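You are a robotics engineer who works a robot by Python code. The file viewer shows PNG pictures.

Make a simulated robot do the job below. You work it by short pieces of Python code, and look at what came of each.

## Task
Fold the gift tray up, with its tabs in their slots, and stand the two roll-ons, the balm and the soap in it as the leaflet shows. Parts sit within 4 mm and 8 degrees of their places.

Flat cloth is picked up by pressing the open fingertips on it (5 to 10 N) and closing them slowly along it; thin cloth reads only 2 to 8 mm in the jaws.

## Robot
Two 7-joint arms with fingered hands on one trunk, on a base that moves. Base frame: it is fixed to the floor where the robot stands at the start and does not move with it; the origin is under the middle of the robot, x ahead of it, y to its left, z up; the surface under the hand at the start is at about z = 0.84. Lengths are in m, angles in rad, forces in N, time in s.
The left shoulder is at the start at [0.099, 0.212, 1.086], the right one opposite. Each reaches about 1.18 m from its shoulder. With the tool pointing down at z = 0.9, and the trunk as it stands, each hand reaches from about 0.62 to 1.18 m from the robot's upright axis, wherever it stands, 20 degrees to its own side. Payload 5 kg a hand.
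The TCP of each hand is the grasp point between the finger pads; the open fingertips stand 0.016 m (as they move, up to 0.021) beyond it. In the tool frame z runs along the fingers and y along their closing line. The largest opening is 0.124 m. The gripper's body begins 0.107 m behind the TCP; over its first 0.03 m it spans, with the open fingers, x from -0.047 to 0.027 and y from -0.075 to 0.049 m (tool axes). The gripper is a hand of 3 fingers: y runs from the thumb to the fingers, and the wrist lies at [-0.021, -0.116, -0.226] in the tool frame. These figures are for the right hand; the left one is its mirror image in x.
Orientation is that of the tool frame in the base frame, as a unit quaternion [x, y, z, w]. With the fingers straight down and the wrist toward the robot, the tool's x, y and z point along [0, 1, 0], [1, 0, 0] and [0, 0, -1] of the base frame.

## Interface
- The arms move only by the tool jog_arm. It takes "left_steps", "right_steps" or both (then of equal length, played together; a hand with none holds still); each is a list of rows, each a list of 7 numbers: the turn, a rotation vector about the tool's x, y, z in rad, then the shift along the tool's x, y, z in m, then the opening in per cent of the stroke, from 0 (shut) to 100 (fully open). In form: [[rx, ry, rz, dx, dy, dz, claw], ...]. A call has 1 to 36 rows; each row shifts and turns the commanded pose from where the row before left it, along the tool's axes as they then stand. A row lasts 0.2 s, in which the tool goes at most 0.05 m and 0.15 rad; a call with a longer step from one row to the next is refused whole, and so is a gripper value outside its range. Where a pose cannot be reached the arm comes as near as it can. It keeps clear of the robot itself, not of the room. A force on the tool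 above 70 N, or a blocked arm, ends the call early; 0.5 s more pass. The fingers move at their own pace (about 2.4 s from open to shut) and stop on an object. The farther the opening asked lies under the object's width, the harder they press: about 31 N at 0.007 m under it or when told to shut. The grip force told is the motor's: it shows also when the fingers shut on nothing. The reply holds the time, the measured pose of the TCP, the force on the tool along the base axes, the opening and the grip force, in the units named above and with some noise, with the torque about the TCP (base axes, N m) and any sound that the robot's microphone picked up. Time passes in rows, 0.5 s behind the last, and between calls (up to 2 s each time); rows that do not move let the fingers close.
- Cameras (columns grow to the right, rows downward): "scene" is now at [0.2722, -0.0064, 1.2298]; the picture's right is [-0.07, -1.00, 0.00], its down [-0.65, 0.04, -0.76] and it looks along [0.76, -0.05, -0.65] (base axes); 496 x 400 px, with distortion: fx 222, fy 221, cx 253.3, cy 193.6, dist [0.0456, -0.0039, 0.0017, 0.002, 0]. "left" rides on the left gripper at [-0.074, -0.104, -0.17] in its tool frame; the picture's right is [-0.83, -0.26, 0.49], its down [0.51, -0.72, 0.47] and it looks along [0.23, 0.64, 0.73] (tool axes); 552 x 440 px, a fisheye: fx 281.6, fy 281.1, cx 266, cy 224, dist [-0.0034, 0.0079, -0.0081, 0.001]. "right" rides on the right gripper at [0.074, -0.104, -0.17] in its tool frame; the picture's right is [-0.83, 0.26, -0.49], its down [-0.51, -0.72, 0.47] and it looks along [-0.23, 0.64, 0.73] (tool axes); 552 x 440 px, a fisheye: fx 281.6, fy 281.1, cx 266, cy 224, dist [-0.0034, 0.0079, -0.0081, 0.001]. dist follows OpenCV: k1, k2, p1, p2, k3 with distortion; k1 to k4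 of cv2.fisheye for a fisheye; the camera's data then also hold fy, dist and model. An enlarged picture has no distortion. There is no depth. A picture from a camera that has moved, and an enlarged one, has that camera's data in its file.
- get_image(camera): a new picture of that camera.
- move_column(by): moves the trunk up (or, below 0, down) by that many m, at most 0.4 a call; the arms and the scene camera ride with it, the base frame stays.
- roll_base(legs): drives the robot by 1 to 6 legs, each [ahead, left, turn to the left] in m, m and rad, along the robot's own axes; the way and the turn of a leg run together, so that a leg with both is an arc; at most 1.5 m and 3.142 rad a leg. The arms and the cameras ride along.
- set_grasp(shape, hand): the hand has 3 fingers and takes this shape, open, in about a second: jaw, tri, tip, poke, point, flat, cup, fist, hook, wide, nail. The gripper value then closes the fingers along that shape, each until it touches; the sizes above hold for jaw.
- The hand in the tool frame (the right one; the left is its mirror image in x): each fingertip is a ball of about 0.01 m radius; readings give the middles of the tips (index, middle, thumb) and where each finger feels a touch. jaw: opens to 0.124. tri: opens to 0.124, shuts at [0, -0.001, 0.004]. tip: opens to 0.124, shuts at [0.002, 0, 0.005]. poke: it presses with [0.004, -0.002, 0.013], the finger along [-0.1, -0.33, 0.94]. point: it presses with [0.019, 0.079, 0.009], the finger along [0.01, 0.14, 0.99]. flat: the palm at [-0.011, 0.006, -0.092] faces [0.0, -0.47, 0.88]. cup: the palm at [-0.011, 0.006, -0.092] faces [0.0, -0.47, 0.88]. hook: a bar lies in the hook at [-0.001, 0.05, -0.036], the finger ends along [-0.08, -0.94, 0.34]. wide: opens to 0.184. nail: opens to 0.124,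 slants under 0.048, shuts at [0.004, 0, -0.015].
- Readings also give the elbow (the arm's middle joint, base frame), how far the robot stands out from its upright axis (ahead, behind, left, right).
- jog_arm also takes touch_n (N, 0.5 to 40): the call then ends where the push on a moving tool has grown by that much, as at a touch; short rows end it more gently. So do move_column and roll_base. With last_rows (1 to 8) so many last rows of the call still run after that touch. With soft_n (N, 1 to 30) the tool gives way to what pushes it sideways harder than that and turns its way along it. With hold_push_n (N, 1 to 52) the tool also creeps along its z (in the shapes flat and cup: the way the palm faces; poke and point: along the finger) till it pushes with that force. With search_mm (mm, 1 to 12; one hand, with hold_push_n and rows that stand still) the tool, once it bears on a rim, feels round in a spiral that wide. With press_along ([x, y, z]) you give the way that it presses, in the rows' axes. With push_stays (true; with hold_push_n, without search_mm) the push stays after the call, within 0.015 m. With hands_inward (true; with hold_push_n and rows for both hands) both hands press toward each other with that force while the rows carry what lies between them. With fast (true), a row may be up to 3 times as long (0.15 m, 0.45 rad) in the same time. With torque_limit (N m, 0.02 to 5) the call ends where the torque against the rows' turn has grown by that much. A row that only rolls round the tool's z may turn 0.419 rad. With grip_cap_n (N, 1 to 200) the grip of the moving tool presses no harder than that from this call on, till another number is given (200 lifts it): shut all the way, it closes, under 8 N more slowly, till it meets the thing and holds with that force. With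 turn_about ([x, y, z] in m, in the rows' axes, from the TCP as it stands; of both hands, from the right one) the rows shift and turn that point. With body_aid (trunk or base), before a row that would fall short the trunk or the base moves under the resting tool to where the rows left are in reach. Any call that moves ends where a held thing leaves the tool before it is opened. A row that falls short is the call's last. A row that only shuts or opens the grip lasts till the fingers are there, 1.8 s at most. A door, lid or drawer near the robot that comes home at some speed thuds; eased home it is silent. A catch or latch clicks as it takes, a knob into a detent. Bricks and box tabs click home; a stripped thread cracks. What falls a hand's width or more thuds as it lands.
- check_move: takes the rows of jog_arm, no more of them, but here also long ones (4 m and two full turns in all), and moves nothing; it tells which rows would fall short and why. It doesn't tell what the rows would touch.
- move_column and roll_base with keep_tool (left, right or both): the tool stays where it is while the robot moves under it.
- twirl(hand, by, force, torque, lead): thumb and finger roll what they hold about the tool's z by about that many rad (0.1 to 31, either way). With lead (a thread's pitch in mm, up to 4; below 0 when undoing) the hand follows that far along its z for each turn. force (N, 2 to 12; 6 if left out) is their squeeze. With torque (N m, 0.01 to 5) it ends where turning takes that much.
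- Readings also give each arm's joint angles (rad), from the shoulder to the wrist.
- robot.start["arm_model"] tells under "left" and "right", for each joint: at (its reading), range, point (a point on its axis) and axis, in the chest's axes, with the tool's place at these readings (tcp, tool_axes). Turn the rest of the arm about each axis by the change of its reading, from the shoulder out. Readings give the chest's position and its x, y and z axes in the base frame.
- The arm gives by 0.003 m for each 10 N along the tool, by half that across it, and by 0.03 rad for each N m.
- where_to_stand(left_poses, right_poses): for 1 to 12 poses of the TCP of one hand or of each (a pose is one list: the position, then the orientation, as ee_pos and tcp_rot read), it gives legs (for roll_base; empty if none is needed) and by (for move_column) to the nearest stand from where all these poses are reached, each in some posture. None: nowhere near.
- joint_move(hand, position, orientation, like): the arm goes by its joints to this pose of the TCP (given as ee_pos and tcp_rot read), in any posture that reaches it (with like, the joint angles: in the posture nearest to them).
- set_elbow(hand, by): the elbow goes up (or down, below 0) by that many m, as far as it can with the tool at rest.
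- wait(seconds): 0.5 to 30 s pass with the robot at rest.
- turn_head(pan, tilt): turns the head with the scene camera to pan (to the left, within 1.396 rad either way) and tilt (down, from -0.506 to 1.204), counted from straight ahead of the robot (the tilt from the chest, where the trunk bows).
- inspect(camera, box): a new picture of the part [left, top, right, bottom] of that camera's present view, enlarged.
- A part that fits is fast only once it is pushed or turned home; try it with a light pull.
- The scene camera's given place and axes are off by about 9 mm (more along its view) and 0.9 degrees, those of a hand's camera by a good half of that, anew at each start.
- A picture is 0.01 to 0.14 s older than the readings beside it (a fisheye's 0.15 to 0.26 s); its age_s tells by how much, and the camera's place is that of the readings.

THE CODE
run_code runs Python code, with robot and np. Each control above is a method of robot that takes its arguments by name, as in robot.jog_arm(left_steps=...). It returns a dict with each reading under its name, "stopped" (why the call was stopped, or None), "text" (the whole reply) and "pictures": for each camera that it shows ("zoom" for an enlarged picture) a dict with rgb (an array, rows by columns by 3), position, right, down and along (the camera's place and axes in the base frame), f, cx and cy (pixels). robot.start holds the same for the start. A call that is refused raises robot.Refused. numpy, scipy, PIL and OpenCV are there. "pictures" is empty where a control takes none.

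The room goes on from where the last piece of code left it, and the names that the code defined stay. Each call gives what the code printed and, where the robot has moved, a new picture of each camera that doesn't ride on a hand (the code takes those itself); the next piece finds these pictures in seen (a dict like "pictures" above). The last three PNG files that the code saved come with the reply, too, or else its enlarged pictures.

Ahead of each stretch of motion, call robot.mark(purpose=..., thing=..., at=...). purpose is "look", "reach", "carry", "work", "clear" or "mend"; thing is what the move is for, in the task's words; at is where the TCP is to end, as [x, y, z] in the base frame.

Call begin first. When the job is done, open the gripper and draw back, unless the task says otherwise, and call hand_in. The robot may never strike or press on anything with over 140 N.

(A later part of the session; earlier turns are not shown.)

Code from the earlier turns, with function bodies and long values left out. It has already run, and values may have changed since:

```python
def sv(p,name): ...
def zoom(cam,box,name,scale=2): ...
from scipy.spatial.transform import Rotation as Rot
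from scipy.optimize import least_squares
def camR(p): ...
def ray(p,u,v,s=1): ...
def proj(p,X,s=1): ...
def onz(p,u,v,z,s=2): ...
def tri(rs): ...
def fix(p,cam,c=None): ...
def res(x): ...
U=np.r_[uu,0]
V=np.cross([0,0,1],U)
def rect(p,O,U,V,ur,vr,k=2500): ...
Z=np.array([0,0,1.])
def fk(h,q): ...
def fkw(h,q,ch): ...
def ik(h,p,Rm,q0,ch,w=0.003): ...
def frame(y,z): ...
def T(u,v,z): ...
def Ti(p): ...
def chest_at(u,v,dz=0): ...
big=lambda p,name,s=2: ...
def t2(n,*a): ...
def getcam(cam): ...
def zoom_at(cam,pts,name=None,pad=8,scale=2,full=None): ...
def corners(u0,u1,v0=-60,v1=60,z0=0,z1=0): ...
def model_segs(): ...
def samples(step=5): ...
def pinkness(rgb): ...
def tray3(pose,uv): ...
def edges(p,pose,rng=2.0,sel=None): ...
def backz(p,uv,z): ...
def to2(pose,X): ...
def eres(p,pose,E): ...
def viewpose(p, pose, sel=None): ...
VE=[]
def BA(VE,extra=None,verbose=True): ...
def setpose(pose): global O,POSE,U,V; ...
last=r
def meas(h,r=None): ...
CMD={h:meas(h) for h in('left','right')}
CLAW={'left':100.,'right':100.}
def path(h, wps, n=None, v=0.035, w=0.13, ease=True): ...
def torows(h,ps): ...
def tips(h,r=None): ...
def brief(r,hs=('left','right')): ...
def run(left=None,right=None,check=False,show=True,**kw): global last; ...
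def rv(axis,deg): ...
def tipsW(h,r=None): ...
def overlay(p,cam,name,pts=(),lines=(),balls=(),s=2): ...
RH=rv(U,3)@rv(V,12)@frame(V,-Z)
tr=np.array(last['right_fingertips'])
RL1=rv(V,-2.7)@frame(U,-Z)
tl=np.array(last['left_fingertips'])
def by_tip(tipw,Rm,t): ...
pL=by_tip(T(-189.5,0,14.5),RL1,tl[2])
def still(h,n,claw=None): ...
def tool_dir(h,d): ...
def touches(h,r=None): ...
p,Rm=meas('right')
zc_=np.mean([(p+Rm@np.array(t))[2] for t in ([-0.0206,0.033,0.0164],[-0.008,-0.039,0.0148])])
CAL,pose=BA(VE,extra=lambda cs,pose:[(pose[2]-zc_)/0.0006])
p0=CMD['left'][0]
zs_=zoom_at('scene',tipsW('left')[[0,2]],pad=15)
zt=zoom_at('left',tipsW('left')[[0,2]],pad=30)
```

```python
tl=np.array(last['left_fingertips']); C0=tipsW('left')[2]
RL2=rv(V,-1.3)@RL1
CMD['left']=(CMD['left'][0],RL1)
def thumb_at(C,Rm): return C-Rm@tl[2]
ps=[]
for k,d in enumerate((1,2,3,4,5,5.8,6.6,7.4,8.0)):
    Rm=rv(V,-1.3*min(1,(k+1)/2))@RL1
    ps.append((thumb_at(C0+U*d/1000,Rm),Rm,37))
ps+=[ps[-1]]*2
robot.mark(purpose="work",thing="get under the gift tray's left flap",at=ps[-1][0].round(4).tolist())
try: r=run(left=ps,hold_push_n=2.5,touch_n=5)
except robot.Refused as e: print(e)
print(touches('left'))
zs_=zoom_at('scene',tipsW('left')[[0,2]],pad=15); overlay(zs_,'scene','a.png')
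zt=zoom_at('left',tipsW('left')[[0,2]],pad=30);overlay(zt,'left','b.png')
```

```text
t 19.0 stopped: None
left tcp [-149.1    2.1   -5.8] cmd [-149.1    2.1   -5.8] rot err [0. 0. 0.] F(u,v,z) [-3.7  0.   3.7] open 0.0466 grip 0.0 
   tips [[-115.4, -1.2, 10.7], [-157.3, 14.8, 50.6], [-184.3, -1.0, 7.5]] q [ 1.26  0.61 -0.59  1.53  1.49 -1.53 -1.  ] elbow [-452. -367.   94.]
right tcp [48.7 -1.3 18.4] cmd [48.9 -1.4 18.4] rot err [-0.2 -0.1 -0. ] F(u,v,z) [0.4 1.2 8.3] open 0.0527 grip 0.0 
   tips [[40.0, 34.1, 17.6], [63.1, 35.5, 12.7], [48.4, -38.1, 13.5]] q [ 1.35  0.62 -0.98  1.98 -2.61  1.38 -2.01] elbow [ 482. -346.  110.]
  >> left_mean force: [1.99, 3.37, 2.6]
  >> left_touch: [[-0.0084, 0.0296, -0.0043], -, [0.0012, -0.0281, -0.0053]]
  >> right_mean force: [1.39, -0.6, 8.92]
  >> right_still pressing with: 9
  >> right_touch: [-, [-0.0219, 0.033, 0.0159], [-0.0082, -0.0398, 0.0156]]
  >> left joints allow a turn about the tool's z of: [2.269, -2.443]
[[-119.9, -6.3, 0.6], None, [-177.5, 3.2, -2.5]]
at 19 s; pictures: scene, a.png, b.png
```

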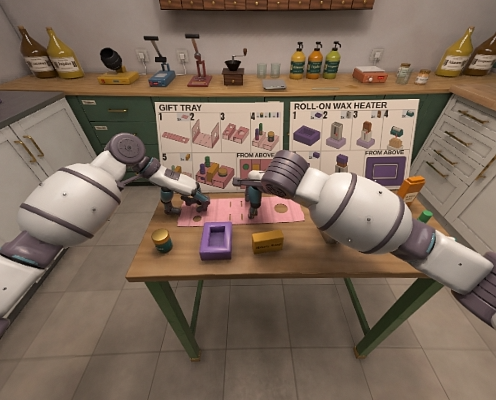

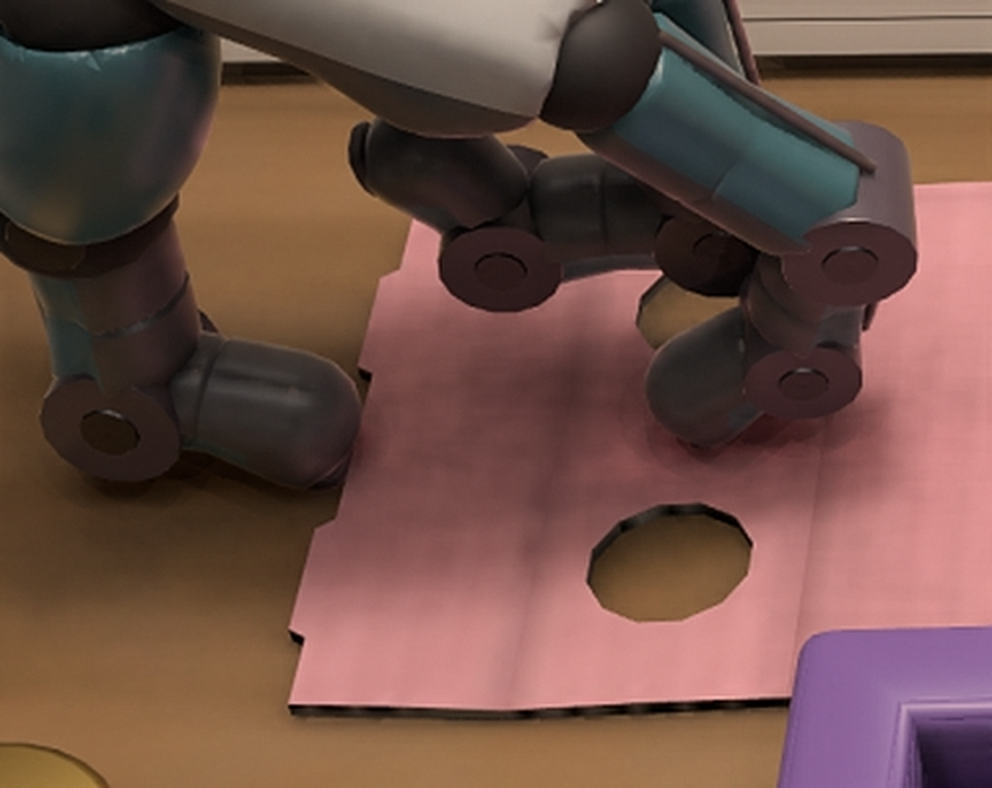

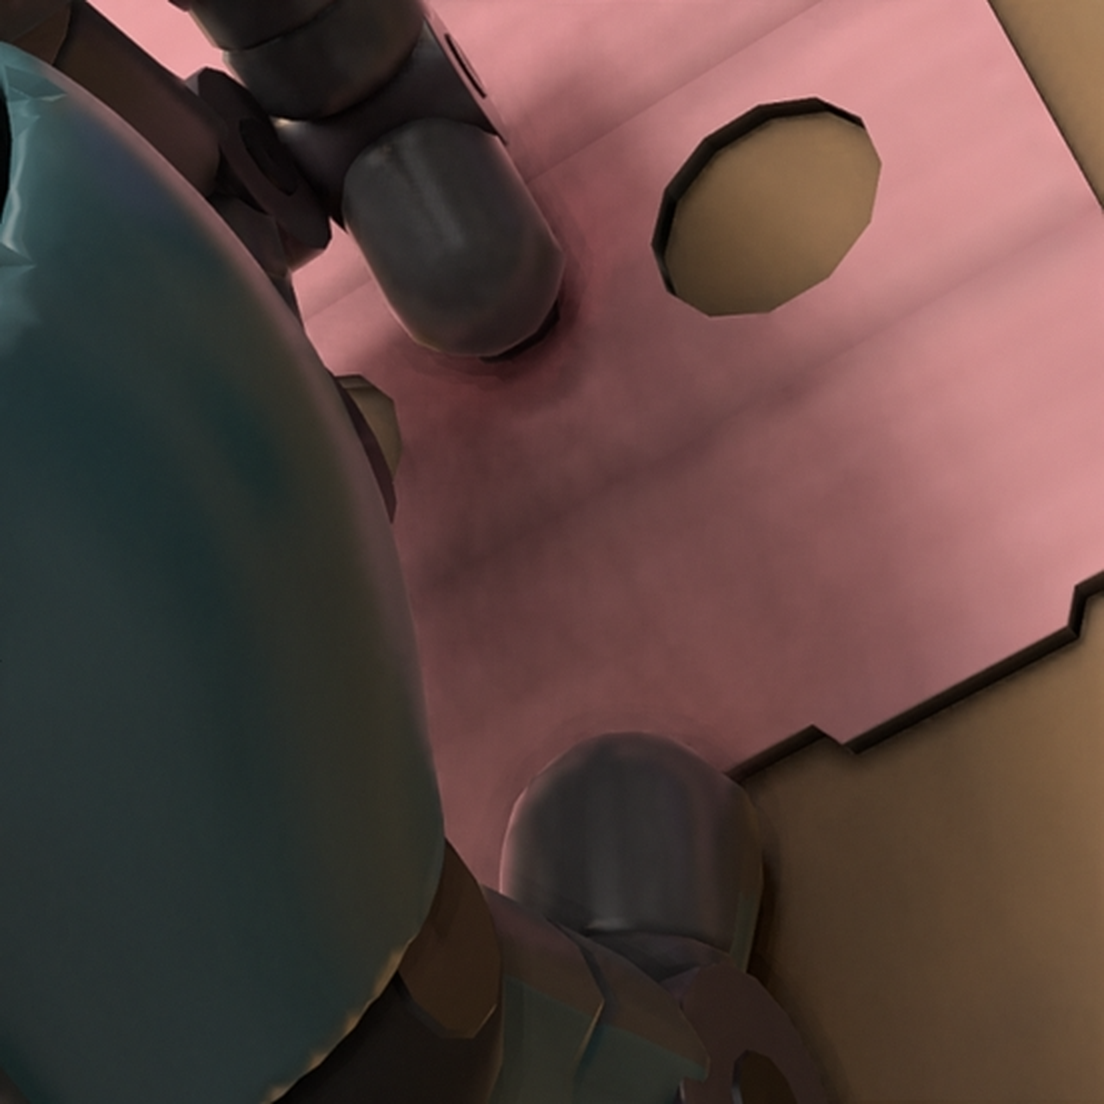

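```python
C=tipsW('left')[2]
z=zoom_at('scene',[C+0.006*U-0.008*Z],pad=9); overlay(z,'scene','a.png'); print(z['f'])
z=zoom_at('right',[C+0.006*U-0.008*Z],pad=18); overlay(z,'right','b.png'); print(z['f'])
```

```text
3476.8
1980.7
at 19 s; pictures: a.png, b.png
```

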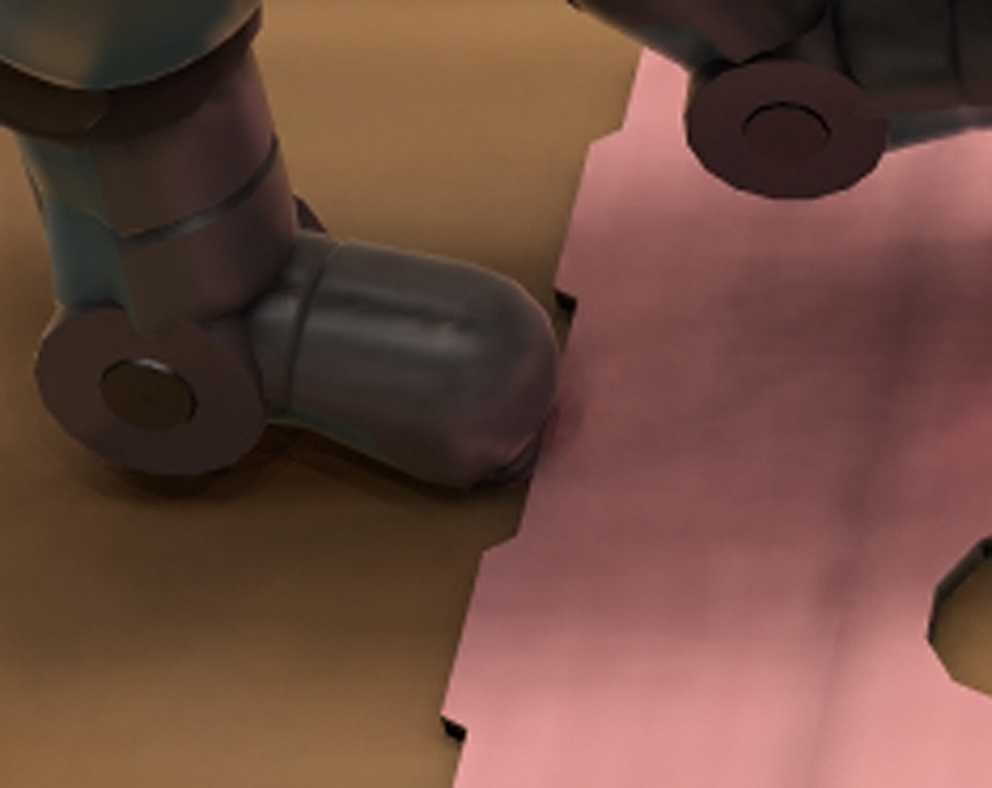

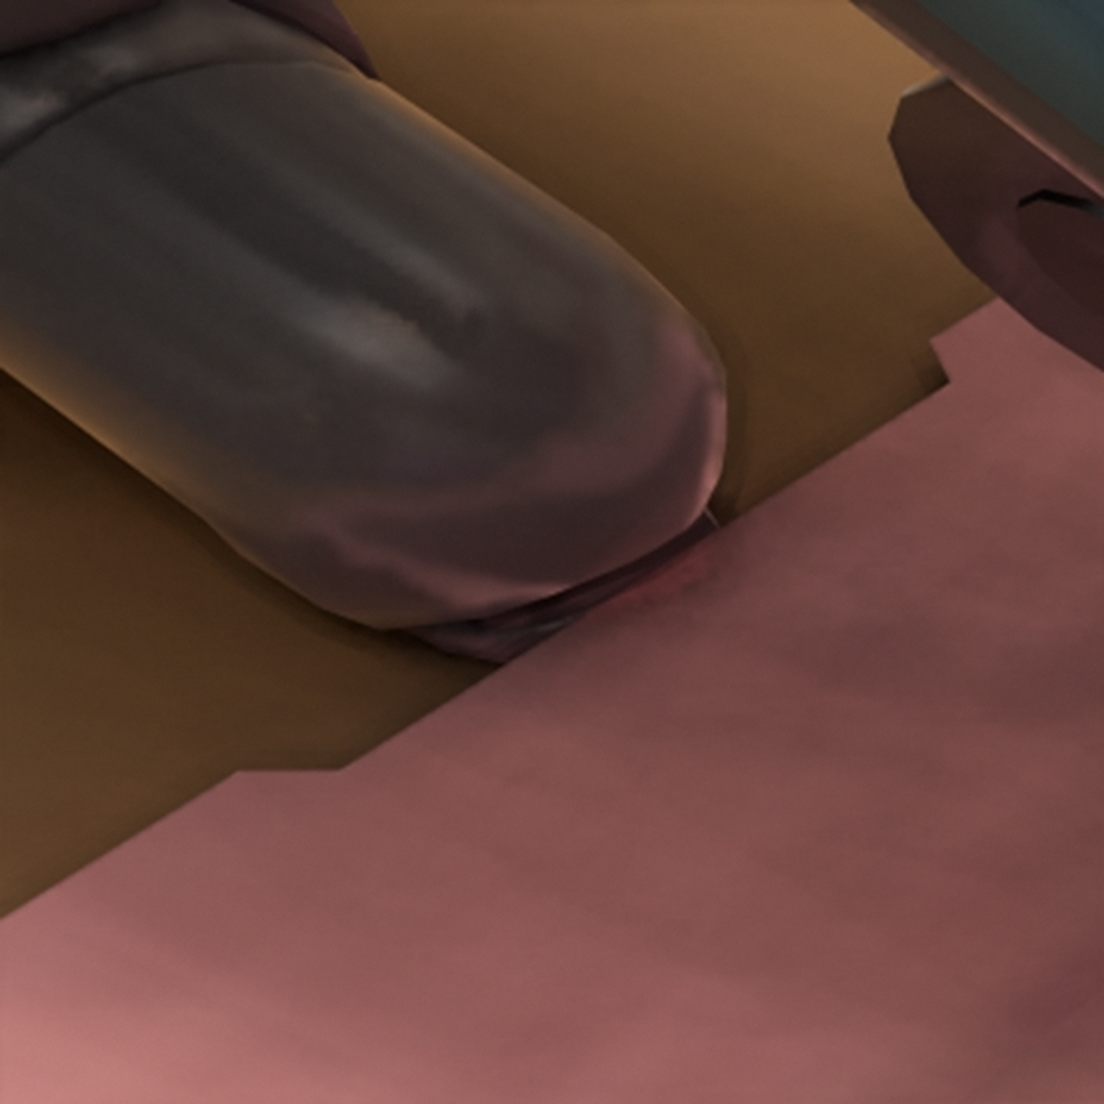

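```python
RL2=rv(V,-1.3)@RL1
p0=CMD['left'][0].copy(); CMD['left']=(p0,RL2); PL0=p0.copy()
def arc3(deg,s=1,l=34.3):
    t=np.radians(deg); return (s*U*(l*(1-np.cos(t))-1.0*np.sin(t))+Z*(l*np.sin(t)+1.0*(1-np.cos(t))))/1000
ps=[(p0+arc3(a)+0.0004*U,RL2,37) for a in (2,5,8,12,16,20,24,28,32,35,35,35)]
robot.mark(purpose="work",thing="fold up the gift tray's left flap",at=ps[-1][0].round(4).tolist())
r=run(left=ps,hold_push_n=2.5,press_along=tool_dir('left',U*np.cos(0.26)-Z*np.sin(0.26)))
print(touches('left'), Ti(ps[-1][0]))
def look(h='left',u=(-200,-50),zr=(0,60)):
    z=zoom_at('scene',corners(*u,z0=zr[0],z1=zr[1]),pad=3); overlay(z,'scene','a.png')
    z2=zoom_at('left',corners(*u,z0=zr[0],z1=zr[1]),pad=3); overlay(z2,'left','b.png')
    z3=zoom_at('right',corners(*u,z0=zr[0],z1=zr[1]),pad=3); overlay(z3,'right','c.png')
    return z,z2,z3
zz=look()
```

```text
t 21.9 stopped: None
left tcp [-146.7    2.3   13.2] cmd [-146.7    2.3   13.2] rot err [0. 0. 0.] F(u,v,z) [-4.8  0.5  0.6] open 0.0448 grip 0.1 
   tips [[-114.7, -1.1, 29.6], [-154.7, 15.2, 69.6], [-181.8, -0.7, 26.7]] q [ 1.28  0.61 -0.58  1.55  1.5  -1.55 -0.98] elbow [-452. -362.  100.]
right tcp [49.2 -1.8 18.3] cmd [48.9 -1.4 18.4] rot err [-0.3  0.   0.1] F(u,v,z) [1.2 0.5 9.7] open 0.0527 grip 0.2 
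   tips [[40.5, 33.5, 17.4], [63.6, 34.9, 12.5], [47.7, -38.6, 12.9]] q [ 1.35  0.62 -0.98  1.98 -2.6   1.38 -2.01] elbow [ 480. -345.  109.]
  >> left_mean force: [1.93, 3.73, 0.4]
  >> left_touch: [-, -, [0.003, -0.026, -0.0046]]
  >> right_mean force: [-0.93, -2.28, 9.48]
  >> right_still pressing with: 9
  >> right_touch: [-, [-0.021, 0.033, 0.0159], [-0.0081, -0.0397, 0.0148]]
  >> left joints allow a turn about the tool's z of: [2.269, -2.269]
[None, None, [-172.9, 5.3, 16.0]] [-143.0703    2.0614   14.0535]
at 22 s; pictures: scene, a.png, b.png, c.png
```

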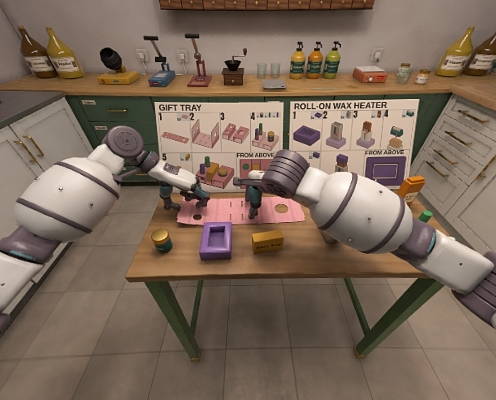

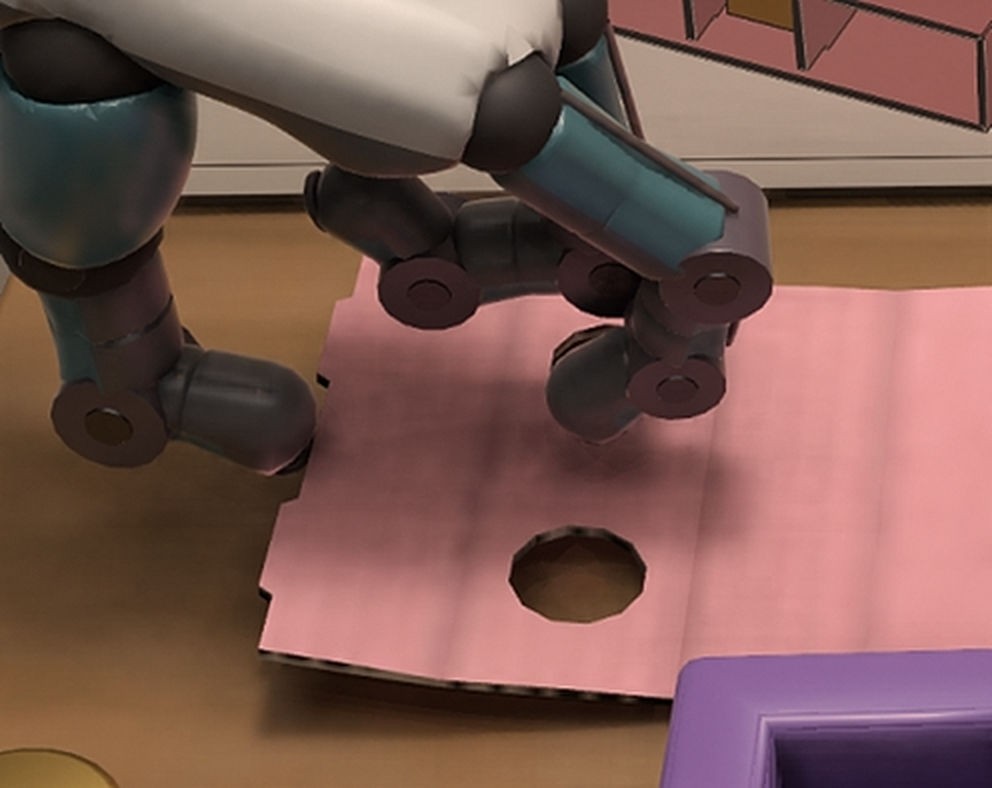

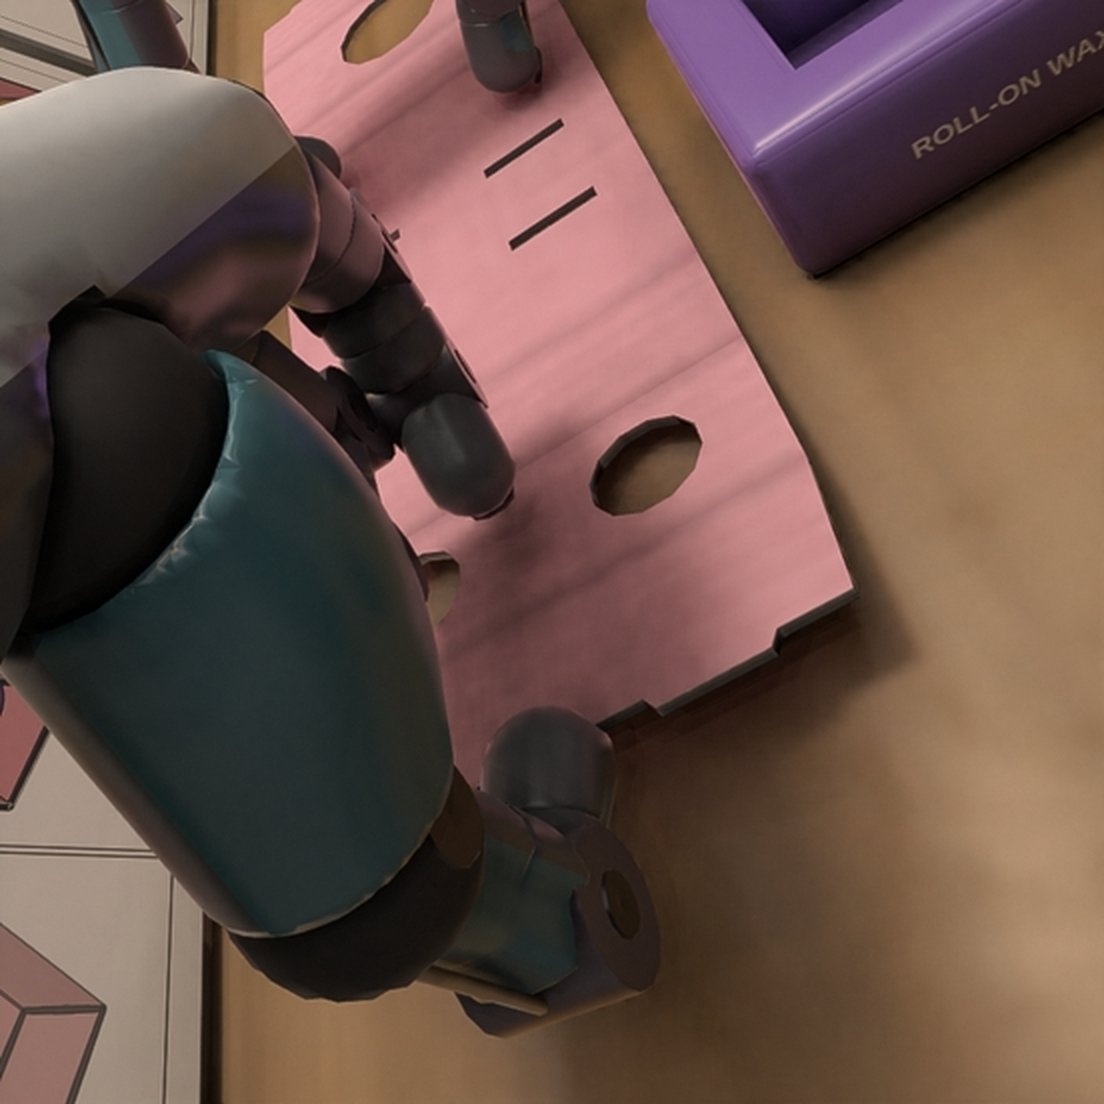

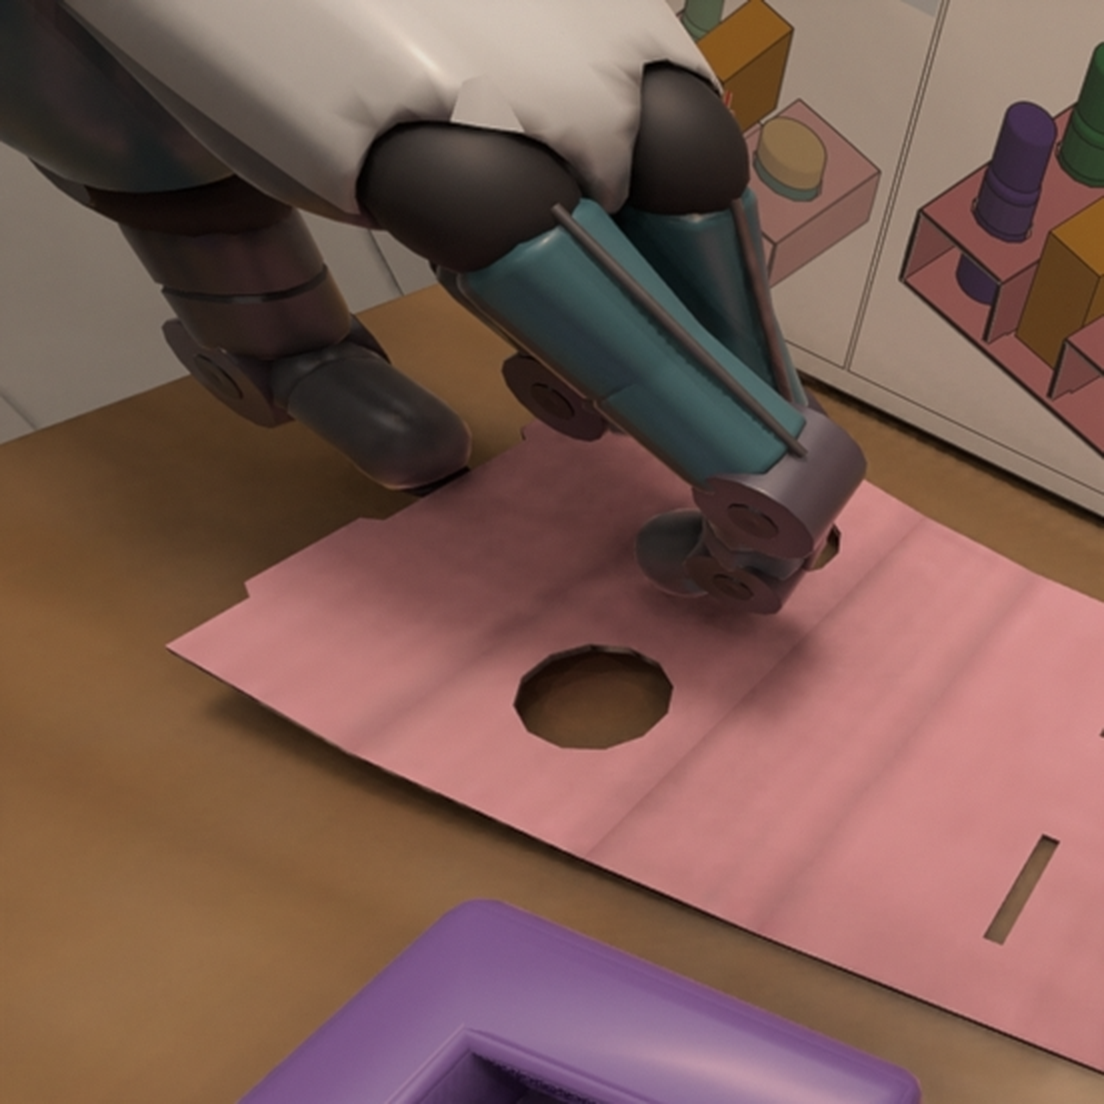

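```python
SC=1.0037
CRL=np.array([62.3,97.5,141.4,175.5,178.6])*SC; CRR=np.array([80.5,115.6,177.2,212.0,215.1])*SC; TH=2.3
def wing_pt(side,ang,a,v,off=TH/2):
    # a: distance from the slots' middle in the flat blank; off: toward the inner face
    cr=CRL if side<0 else CRR; p=np.array([min(a,cr[0]),-TH/2]); ph=0
    for i in range(3):
        if a>cr[i]+1e-6:
            ph+=np.radians(ang[i]); l=(min(a,cr[i+1]) if i<2 else a)-cr[i]; p=p+l*np.array([np.cos(ph),np.sin(ph)])
    p=p+off*np.array([-np.sin(ph),np.cos(ph)])
    return T(side*p[0],v,p[1])
def wire(side,ang,off=0):
    cr=CRL if side<0 else CRR; w=59.5*SC; e=56.6*SC; Ls=[]
    W=lambda a,v:wing_pt(side,ang,a,v,off)
    for s in(-1,1):
        Ls.append([W(0,s*w),W(cr[0],s*w),W(cr[1],s*w),W(cr[2],s*w),W(cr[3],s*e),W(cr[3],s*43),W(cr[4],s*41.5),W(cr[4],s*18.5),W(cr[3],s*17),W(cr[3],0)])
        Ls.append([T(side*18.8+a,s*30+b,0) for a,b in((-2.4,-14),(-2.4,14),(2.4,14),(2.4,-14),(-2.4,-14))])
    for i in range(3): Ls.append([W(cr[i],-w),W(cr[i],w)])
    for cu,cv,rr in (((120.1*SC,30,13.1),(120.1*SC,-30,13.1)) if side<0 else ((147.2*SC,0,22.2),)):
        Ls.append([W(cu+rr*np.cos(t),cv+rr*np.sin(t)) for t in np.arange(13)*np.pi/6])
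    return Ls
def fitang(side,picks,a0):
    # picks: (picture,cam,(x,y),a,v,off)
    f=lambda x:np.concatenate([proj(fix(p,c),wing_pt(side,x,a,v,o),2)[0]-np.array(uv) for p,c,uv,a,v,o in picks]+[(x-a0)*0.01])
    s=least_squares(f,np.array(a0,float)); print('angles',s.x.round(1),'res',s.fun[:-3].round(0)); return s.x
h=TH/2; w_=59.5*SC; e_=56.6*SC
fitang(-1,[(zz[0],'scene',(259,650),CRL[3],-e_,h),(zz[0],'scene',(438,679),CRL[2],-w_,h),(zz[0],'scene',(578,573),120.1*SC,-30,h),(zz[2],'right',(166,646),CRL[3],-e_,h),(zz[2],'right',(593,696),120.1*SC,-30,h),(zz[2],'right',(352,754),CRL[2],-w_,h),(zz[2],'right',(584,857),CRL[1],-w_,h),(zz[1],'left',(854,585),CRL[3],-e_,h),(zz[1],'left',(647,465),120.1*SC,-30,h),(zz[1],'left',(806,452),CRL[2],-w_,h)],[8,1,1])
print(last['left_wrist_torque'])
```

```text
angles [-1.  19.2 -7.4] res [-2. -3.  3. -6. -4.  5. -7.  4. -2.  6. -8. -1. -4. 11.  3.  3.  3.  6. -1. -1.]
[-0.01, 0.03, 0.01]
at 22 s; pictures: none, as the robot has not moved
```

```python
for cam in('left','right','scene'):
    ps_=[getcam(cam) for i in range(4)]
    print(cam,[Ti(p['position']).round(2).tolist() for p in ps_],[np.degrees(Rot.from_matrix(camR(ps_[0]).T@camR(p)).as_rotvec()).round(2).tolist() for p in ps_])
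for z,c,n in zip(zz,('scene','left','right'),'abc'): overlay(z,c,n+'.png',lines=wire(-1,[5,6,1],TH/2))
```

```text
left [[-261.34, -71.43, 177.5], [-261.34, -71.43, 177.5], [-261.34, -71.43, 177.5], [-261.34, -71.43, 177.5]] [[-0.0, -0.0, 0.0], [-0.0, -0.0, 0.0], [-0.0, -0.0, 0.0], [-0.0, -0.0, 0.0]]
right [[13.41, -111.93, 196.1], [13.41, -111.93, 196.1], [13.41, -111.93, 196.1], [13.41, -111.93, 196.1]] [[0.0, -0.0, -0.0], [0.0, -0.0, -0.0], [0.0, -0.0, -0.0], [0.0, -0.0, -0.0]]
scene [[24.91, -503.37, 519.9], [24.91, -503.37, 519.9], [24.91, -503.37, 519.9], [24.91, -503.37, 519.9]] [[0.0, -0.0, -0.0], [0.0, -0.0, -0.0], [0.0, -0.0, -0.0], [0.0, -0.0, -0.0]]
at 22 s; pictures: a.png, b.png, c.png
```

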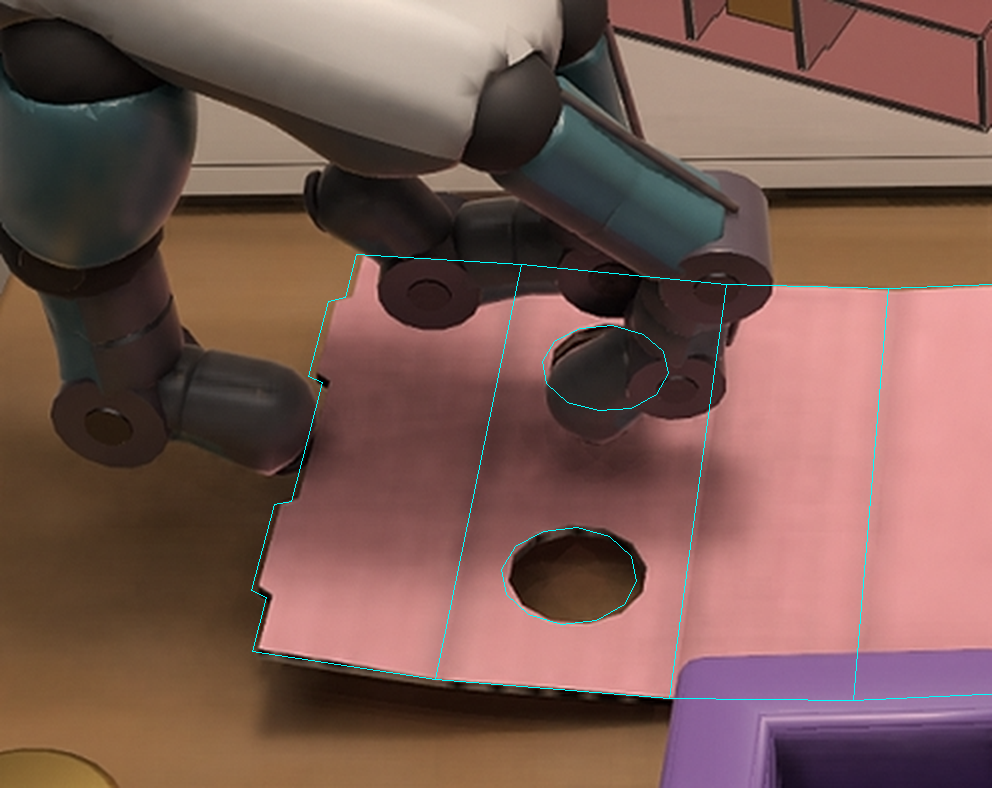

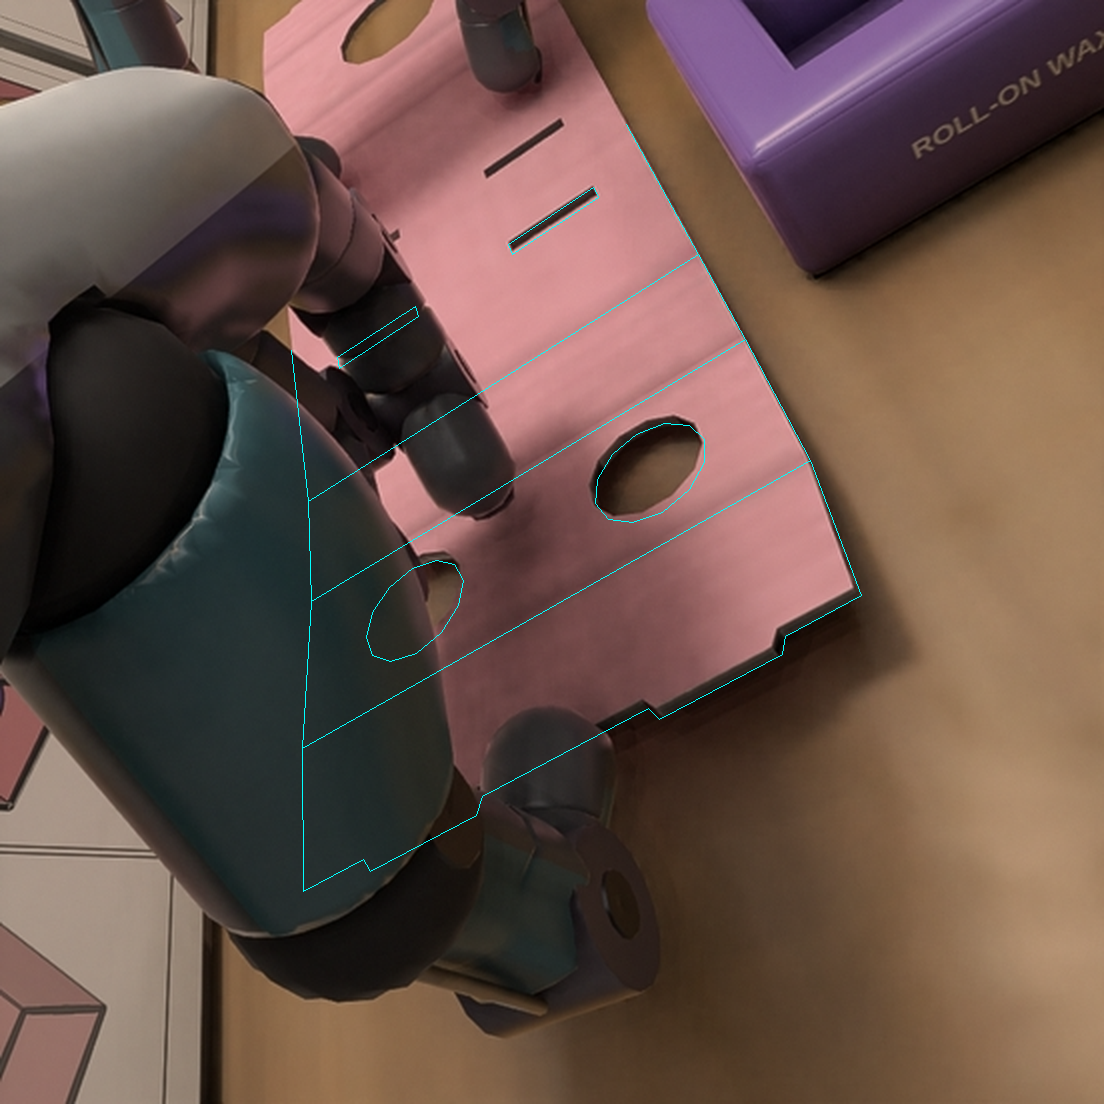

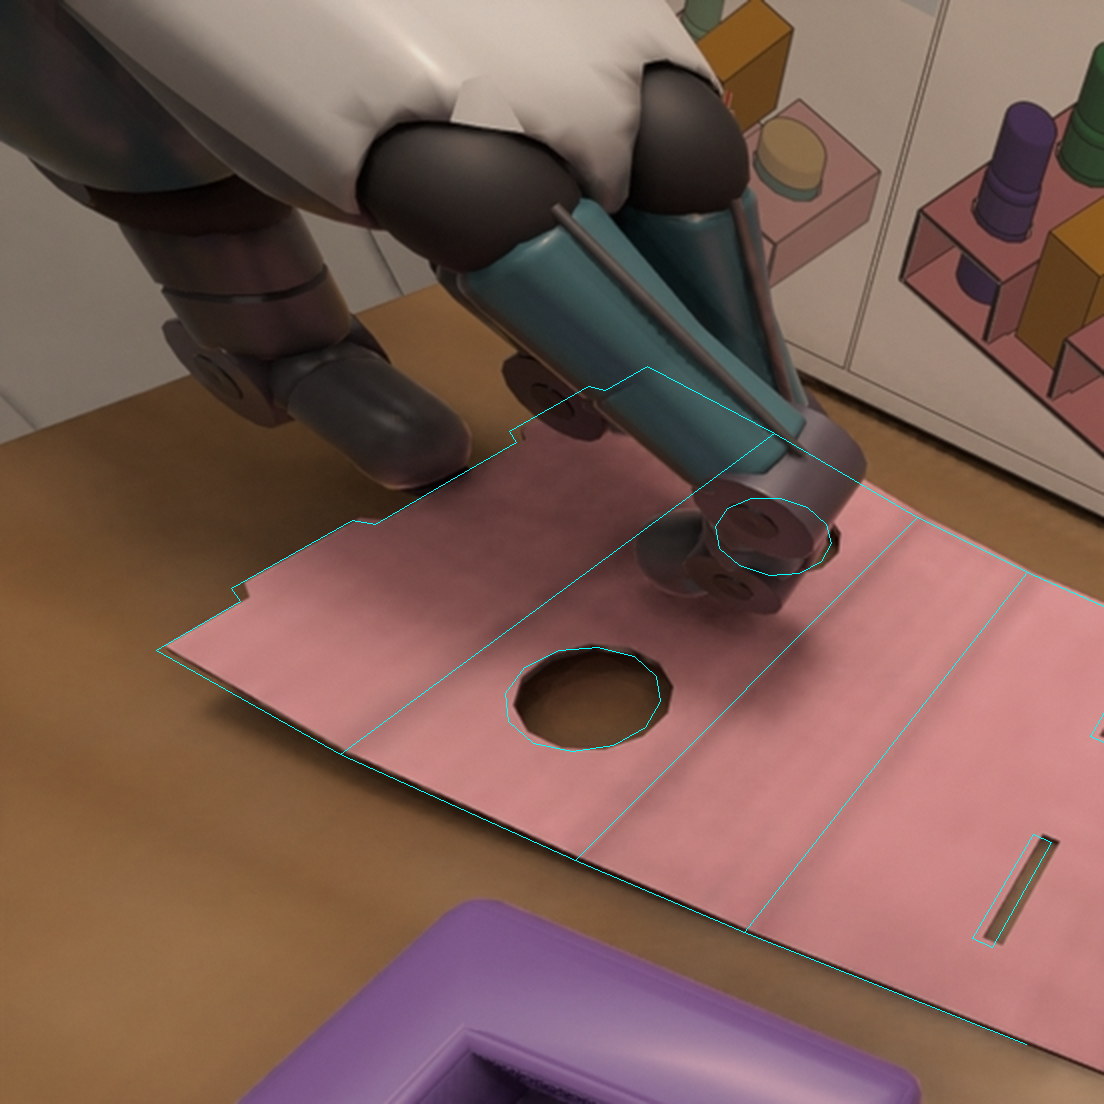

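```python
from scipy.optimize import minimize
def chain(th,side=-1,tip=3):
    cr=CRL if side<0 else CRR; ls=[cr[1]-cr[0],cr[2]-cr[1],cr[tip]-cr[2]]; ph=np.cumsum(th); P=[np.array([cr[0],0.])]
    for l,a in zip(ls,ph): P.append(P[-1]+l*np.array([np.cos(a),np.sin(a)]))
    return np.array(P)
def sim(pathE,k,My,th0,side=-1,ks=3.):
    th=np.radians(th0); p=np.zeros(3); ey=My/k; out=[]
    for E in pathE:
        def en(t):
            d=np.abs(t-p); e=np.where(d<ey,0.5*k*d**2,My*(d-ey/2))+0.002*t**2; P=chain(t,side)
            return 1000*e.sum()+0.5*ks*((P[3]-E)**2).sum()+5*(np.minimum(P[1:3,1],0)**2).sum()
        th=minimize(en,th,method='BFGS').x; d=th-p; p=p+np.sign(d)*np.maximum(np.abs(d)-ey,0)
        out.append((np.degrees(th),ks*(E-chain(th,side)[3])))
    return out
key=[(5,6,2),(6,10,12),(6,12,25),(5,12,45),(4,11,70),(3,10,95),(3,9,115)]
pe=[]
for a,b in zip(key[:-1],key[1:]):
    for t in(0.25,0.5,0.75,1): pe.append(chain(np.radians(np.array(a)*(1-t)+np.array(b)*t))[3])
for k,My in((0.3,0.03),(0.3,0.08),(0.2,0.1),(0.15,1)):
    o=sim(pe,k,My,key[0]); print(k,My)
    for i in range(3,len(pe),4): print('  ',pe[i].round(1),o[i][0].round(),o[i][1].round(1))
```

```text
0.3 0.03
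   [170.2  31.9] [10.  8.  3.] [-2.7 -0.5]
   [164.6  40.7] [ 3. 25.  3.] [-3.  -1.3]
   [155.9  46.2] [-0. 25. 31.] [-2.7 -2.3]
   [143.3  48. ] [-0. 20. 63.] [-1.3 -2. ]
   [130.2  44.3] [-0. 16. 90.] [-0.6 -1.7]
   [120.3  38.3] [ -0.  15. 111.] [-0.2 -1.6]
0.3 0.08
   [170.2  31.9] [9. 8. 4.] [-2.5 -0.3]
   [164.6  40.7] [ 8. 15. 11.] [-5.7 -1.9]
   [155.9  46.2] [-0. 28. 25.] [-5.6 -3.4]
   [143.3  48. ] [-0. 20. 61.] [-2.9 -2.5]
   [130.2  44.3] [-0. 17. 89.] [-1.9 -2.5]
   [120.3  38.3] [ -0.  15. 110.] [-1.4 -2.5]
0.2 0.1
   [170.2  31.9] [9. 9. 5.] [-2.2 -0.4]
   [164.6  40.7] [ 7. 16. 12.] [-4.3 -1.5]
   [155.9  46.2] [-0. 27. 27.] [-5.5 -2.8]
   [143.3  48. ] [-0. 20. 62.] [-3.4 -2. ]
   [130.2  44.3] [-0. 16. 90.] [-2.7 -1.9]
   [120.3  38.3] [ -0.  14. 110.] [-2.5 -2. ]
0.15 1
   [170.2  31.9] [8. 9. 6.] [-2.  -0.4]
   [164.6  40.7] [ 6. 17. 14.] [-3.5 -1.2]
   [155.9  46.2] [-0. 26. 29.] [-4.5 -2.3]
   [143.3  48. ] [-0. 22. 58.] [-5.5 -4.5]
   [130.2  44.3] [-1. 19. 85.] [-5.5 -6. ]
   [120.3  38.3] [ -1.  17. 106.] [-5.3 -7.2]
at 22 s; pictures: none, as the robot has not moved
```

```python
NP=np.array([-0.0024,-0.026,-0.0046])
pN=CMD['left'][0]+RL2@NP
def edge_w(ang,side=-1): return wing_pt(side,ang,(CRL if side<0 else CRR)[3],0,-TH/2)
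OFF=pN-edge_w(key[0])+0.0006*U; print(OFF@U,OFF@V,OFF[2])
betas=[0,0,1,6,15,23,27]
def seg(i0,i1,n=4,claw=37):
    ps=[]
    for i in range(i0,i1):
        for t in np.arange(1,n+1)/n:
            ang=np.array(key[i])*(1-t)+np.array(key[i+1])*t; Rm=rv(V,betas[i]*(1-t)+betas[i+1]*t)@RL2
            ps.append((edge_w(ang)+OFF-Rm@NP,Rm,claw))
    return ps
run(left=seg(0,6),check=True)
ps=seg(0,3); ps+=[ps[-1]]*2
robot.mark(purpose="work",thing="fold up the gift tray's left flap",at=ps[-1][0].round(4).tolist())
r=run(left=ps,touch_n=9); print(touches('left'))
zz=look(zr=(0,70))
for z,c,n in zip(zz,('scene','left','right'),'abc'): overlay(z,c,n+'.png',lines=wire(-1,[0,20,60],TH/2))
```

```text
0.002265649231026989 -6.493389527871084e-05 -0.0009413403625779804
24 rows: every row is in reach
left fingertips at the last pose, as now bent (base frame): [[0.791, 0.179, 0.866], [0.811, 0.19, 0.92], [0.81, 0.237, 0.894]]
t 26.1 stopped: None
left tcp [-129.1    3.4   40.3] cmd [-128.9    2.3   38. ] rot err [-0.1  0.1  0.3] F(u,v,z) [ 0.1 -0.5  0. ] open 0.0458 grip 0.1 
   tips [[-95.7, 0.1, 53.4], [-131.5, 16.2, 97.2], [-162.0, 0.3, 58.2]] q [ 1.36  0.58 -0.64  1.58  1.44 -1.6  -0.88] elbow [-438. -338.  117.]
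right tcp [48.8 -1.9 17.7] cmd [48.9 -1.4 18.4] rot err [-0.2 -0.1 -0.1] F(u,v,z) [ 0.4 -0.2  9.4] open 0.0526 grip 0.0 
   tips [[40.2, 33.5, 16.9], [63.3, 34.8, 12.0], [47.5, -37.8, 13.8]] q [ 1.35  0.62 -0.98  1.98 -2.61  1.39 -2.01] elbow [ 482. -348.  111.]
  >> left_mean force: [0.14, 0.25, 0.16]
  >> right_mean force: [-0.61, -1.19, 8.88]
  >> right_still pressing with: 9
  >> right_touch: [-, [-0.0223, 0.0342, 0.0157], [-0.007, -0.0394, 0.0147]]
  >> left joints allow a turn about the tool's z of: [2.269, -3.491]
[]
at 26 s; pictures: scene, a.png, b.png, c.png
```

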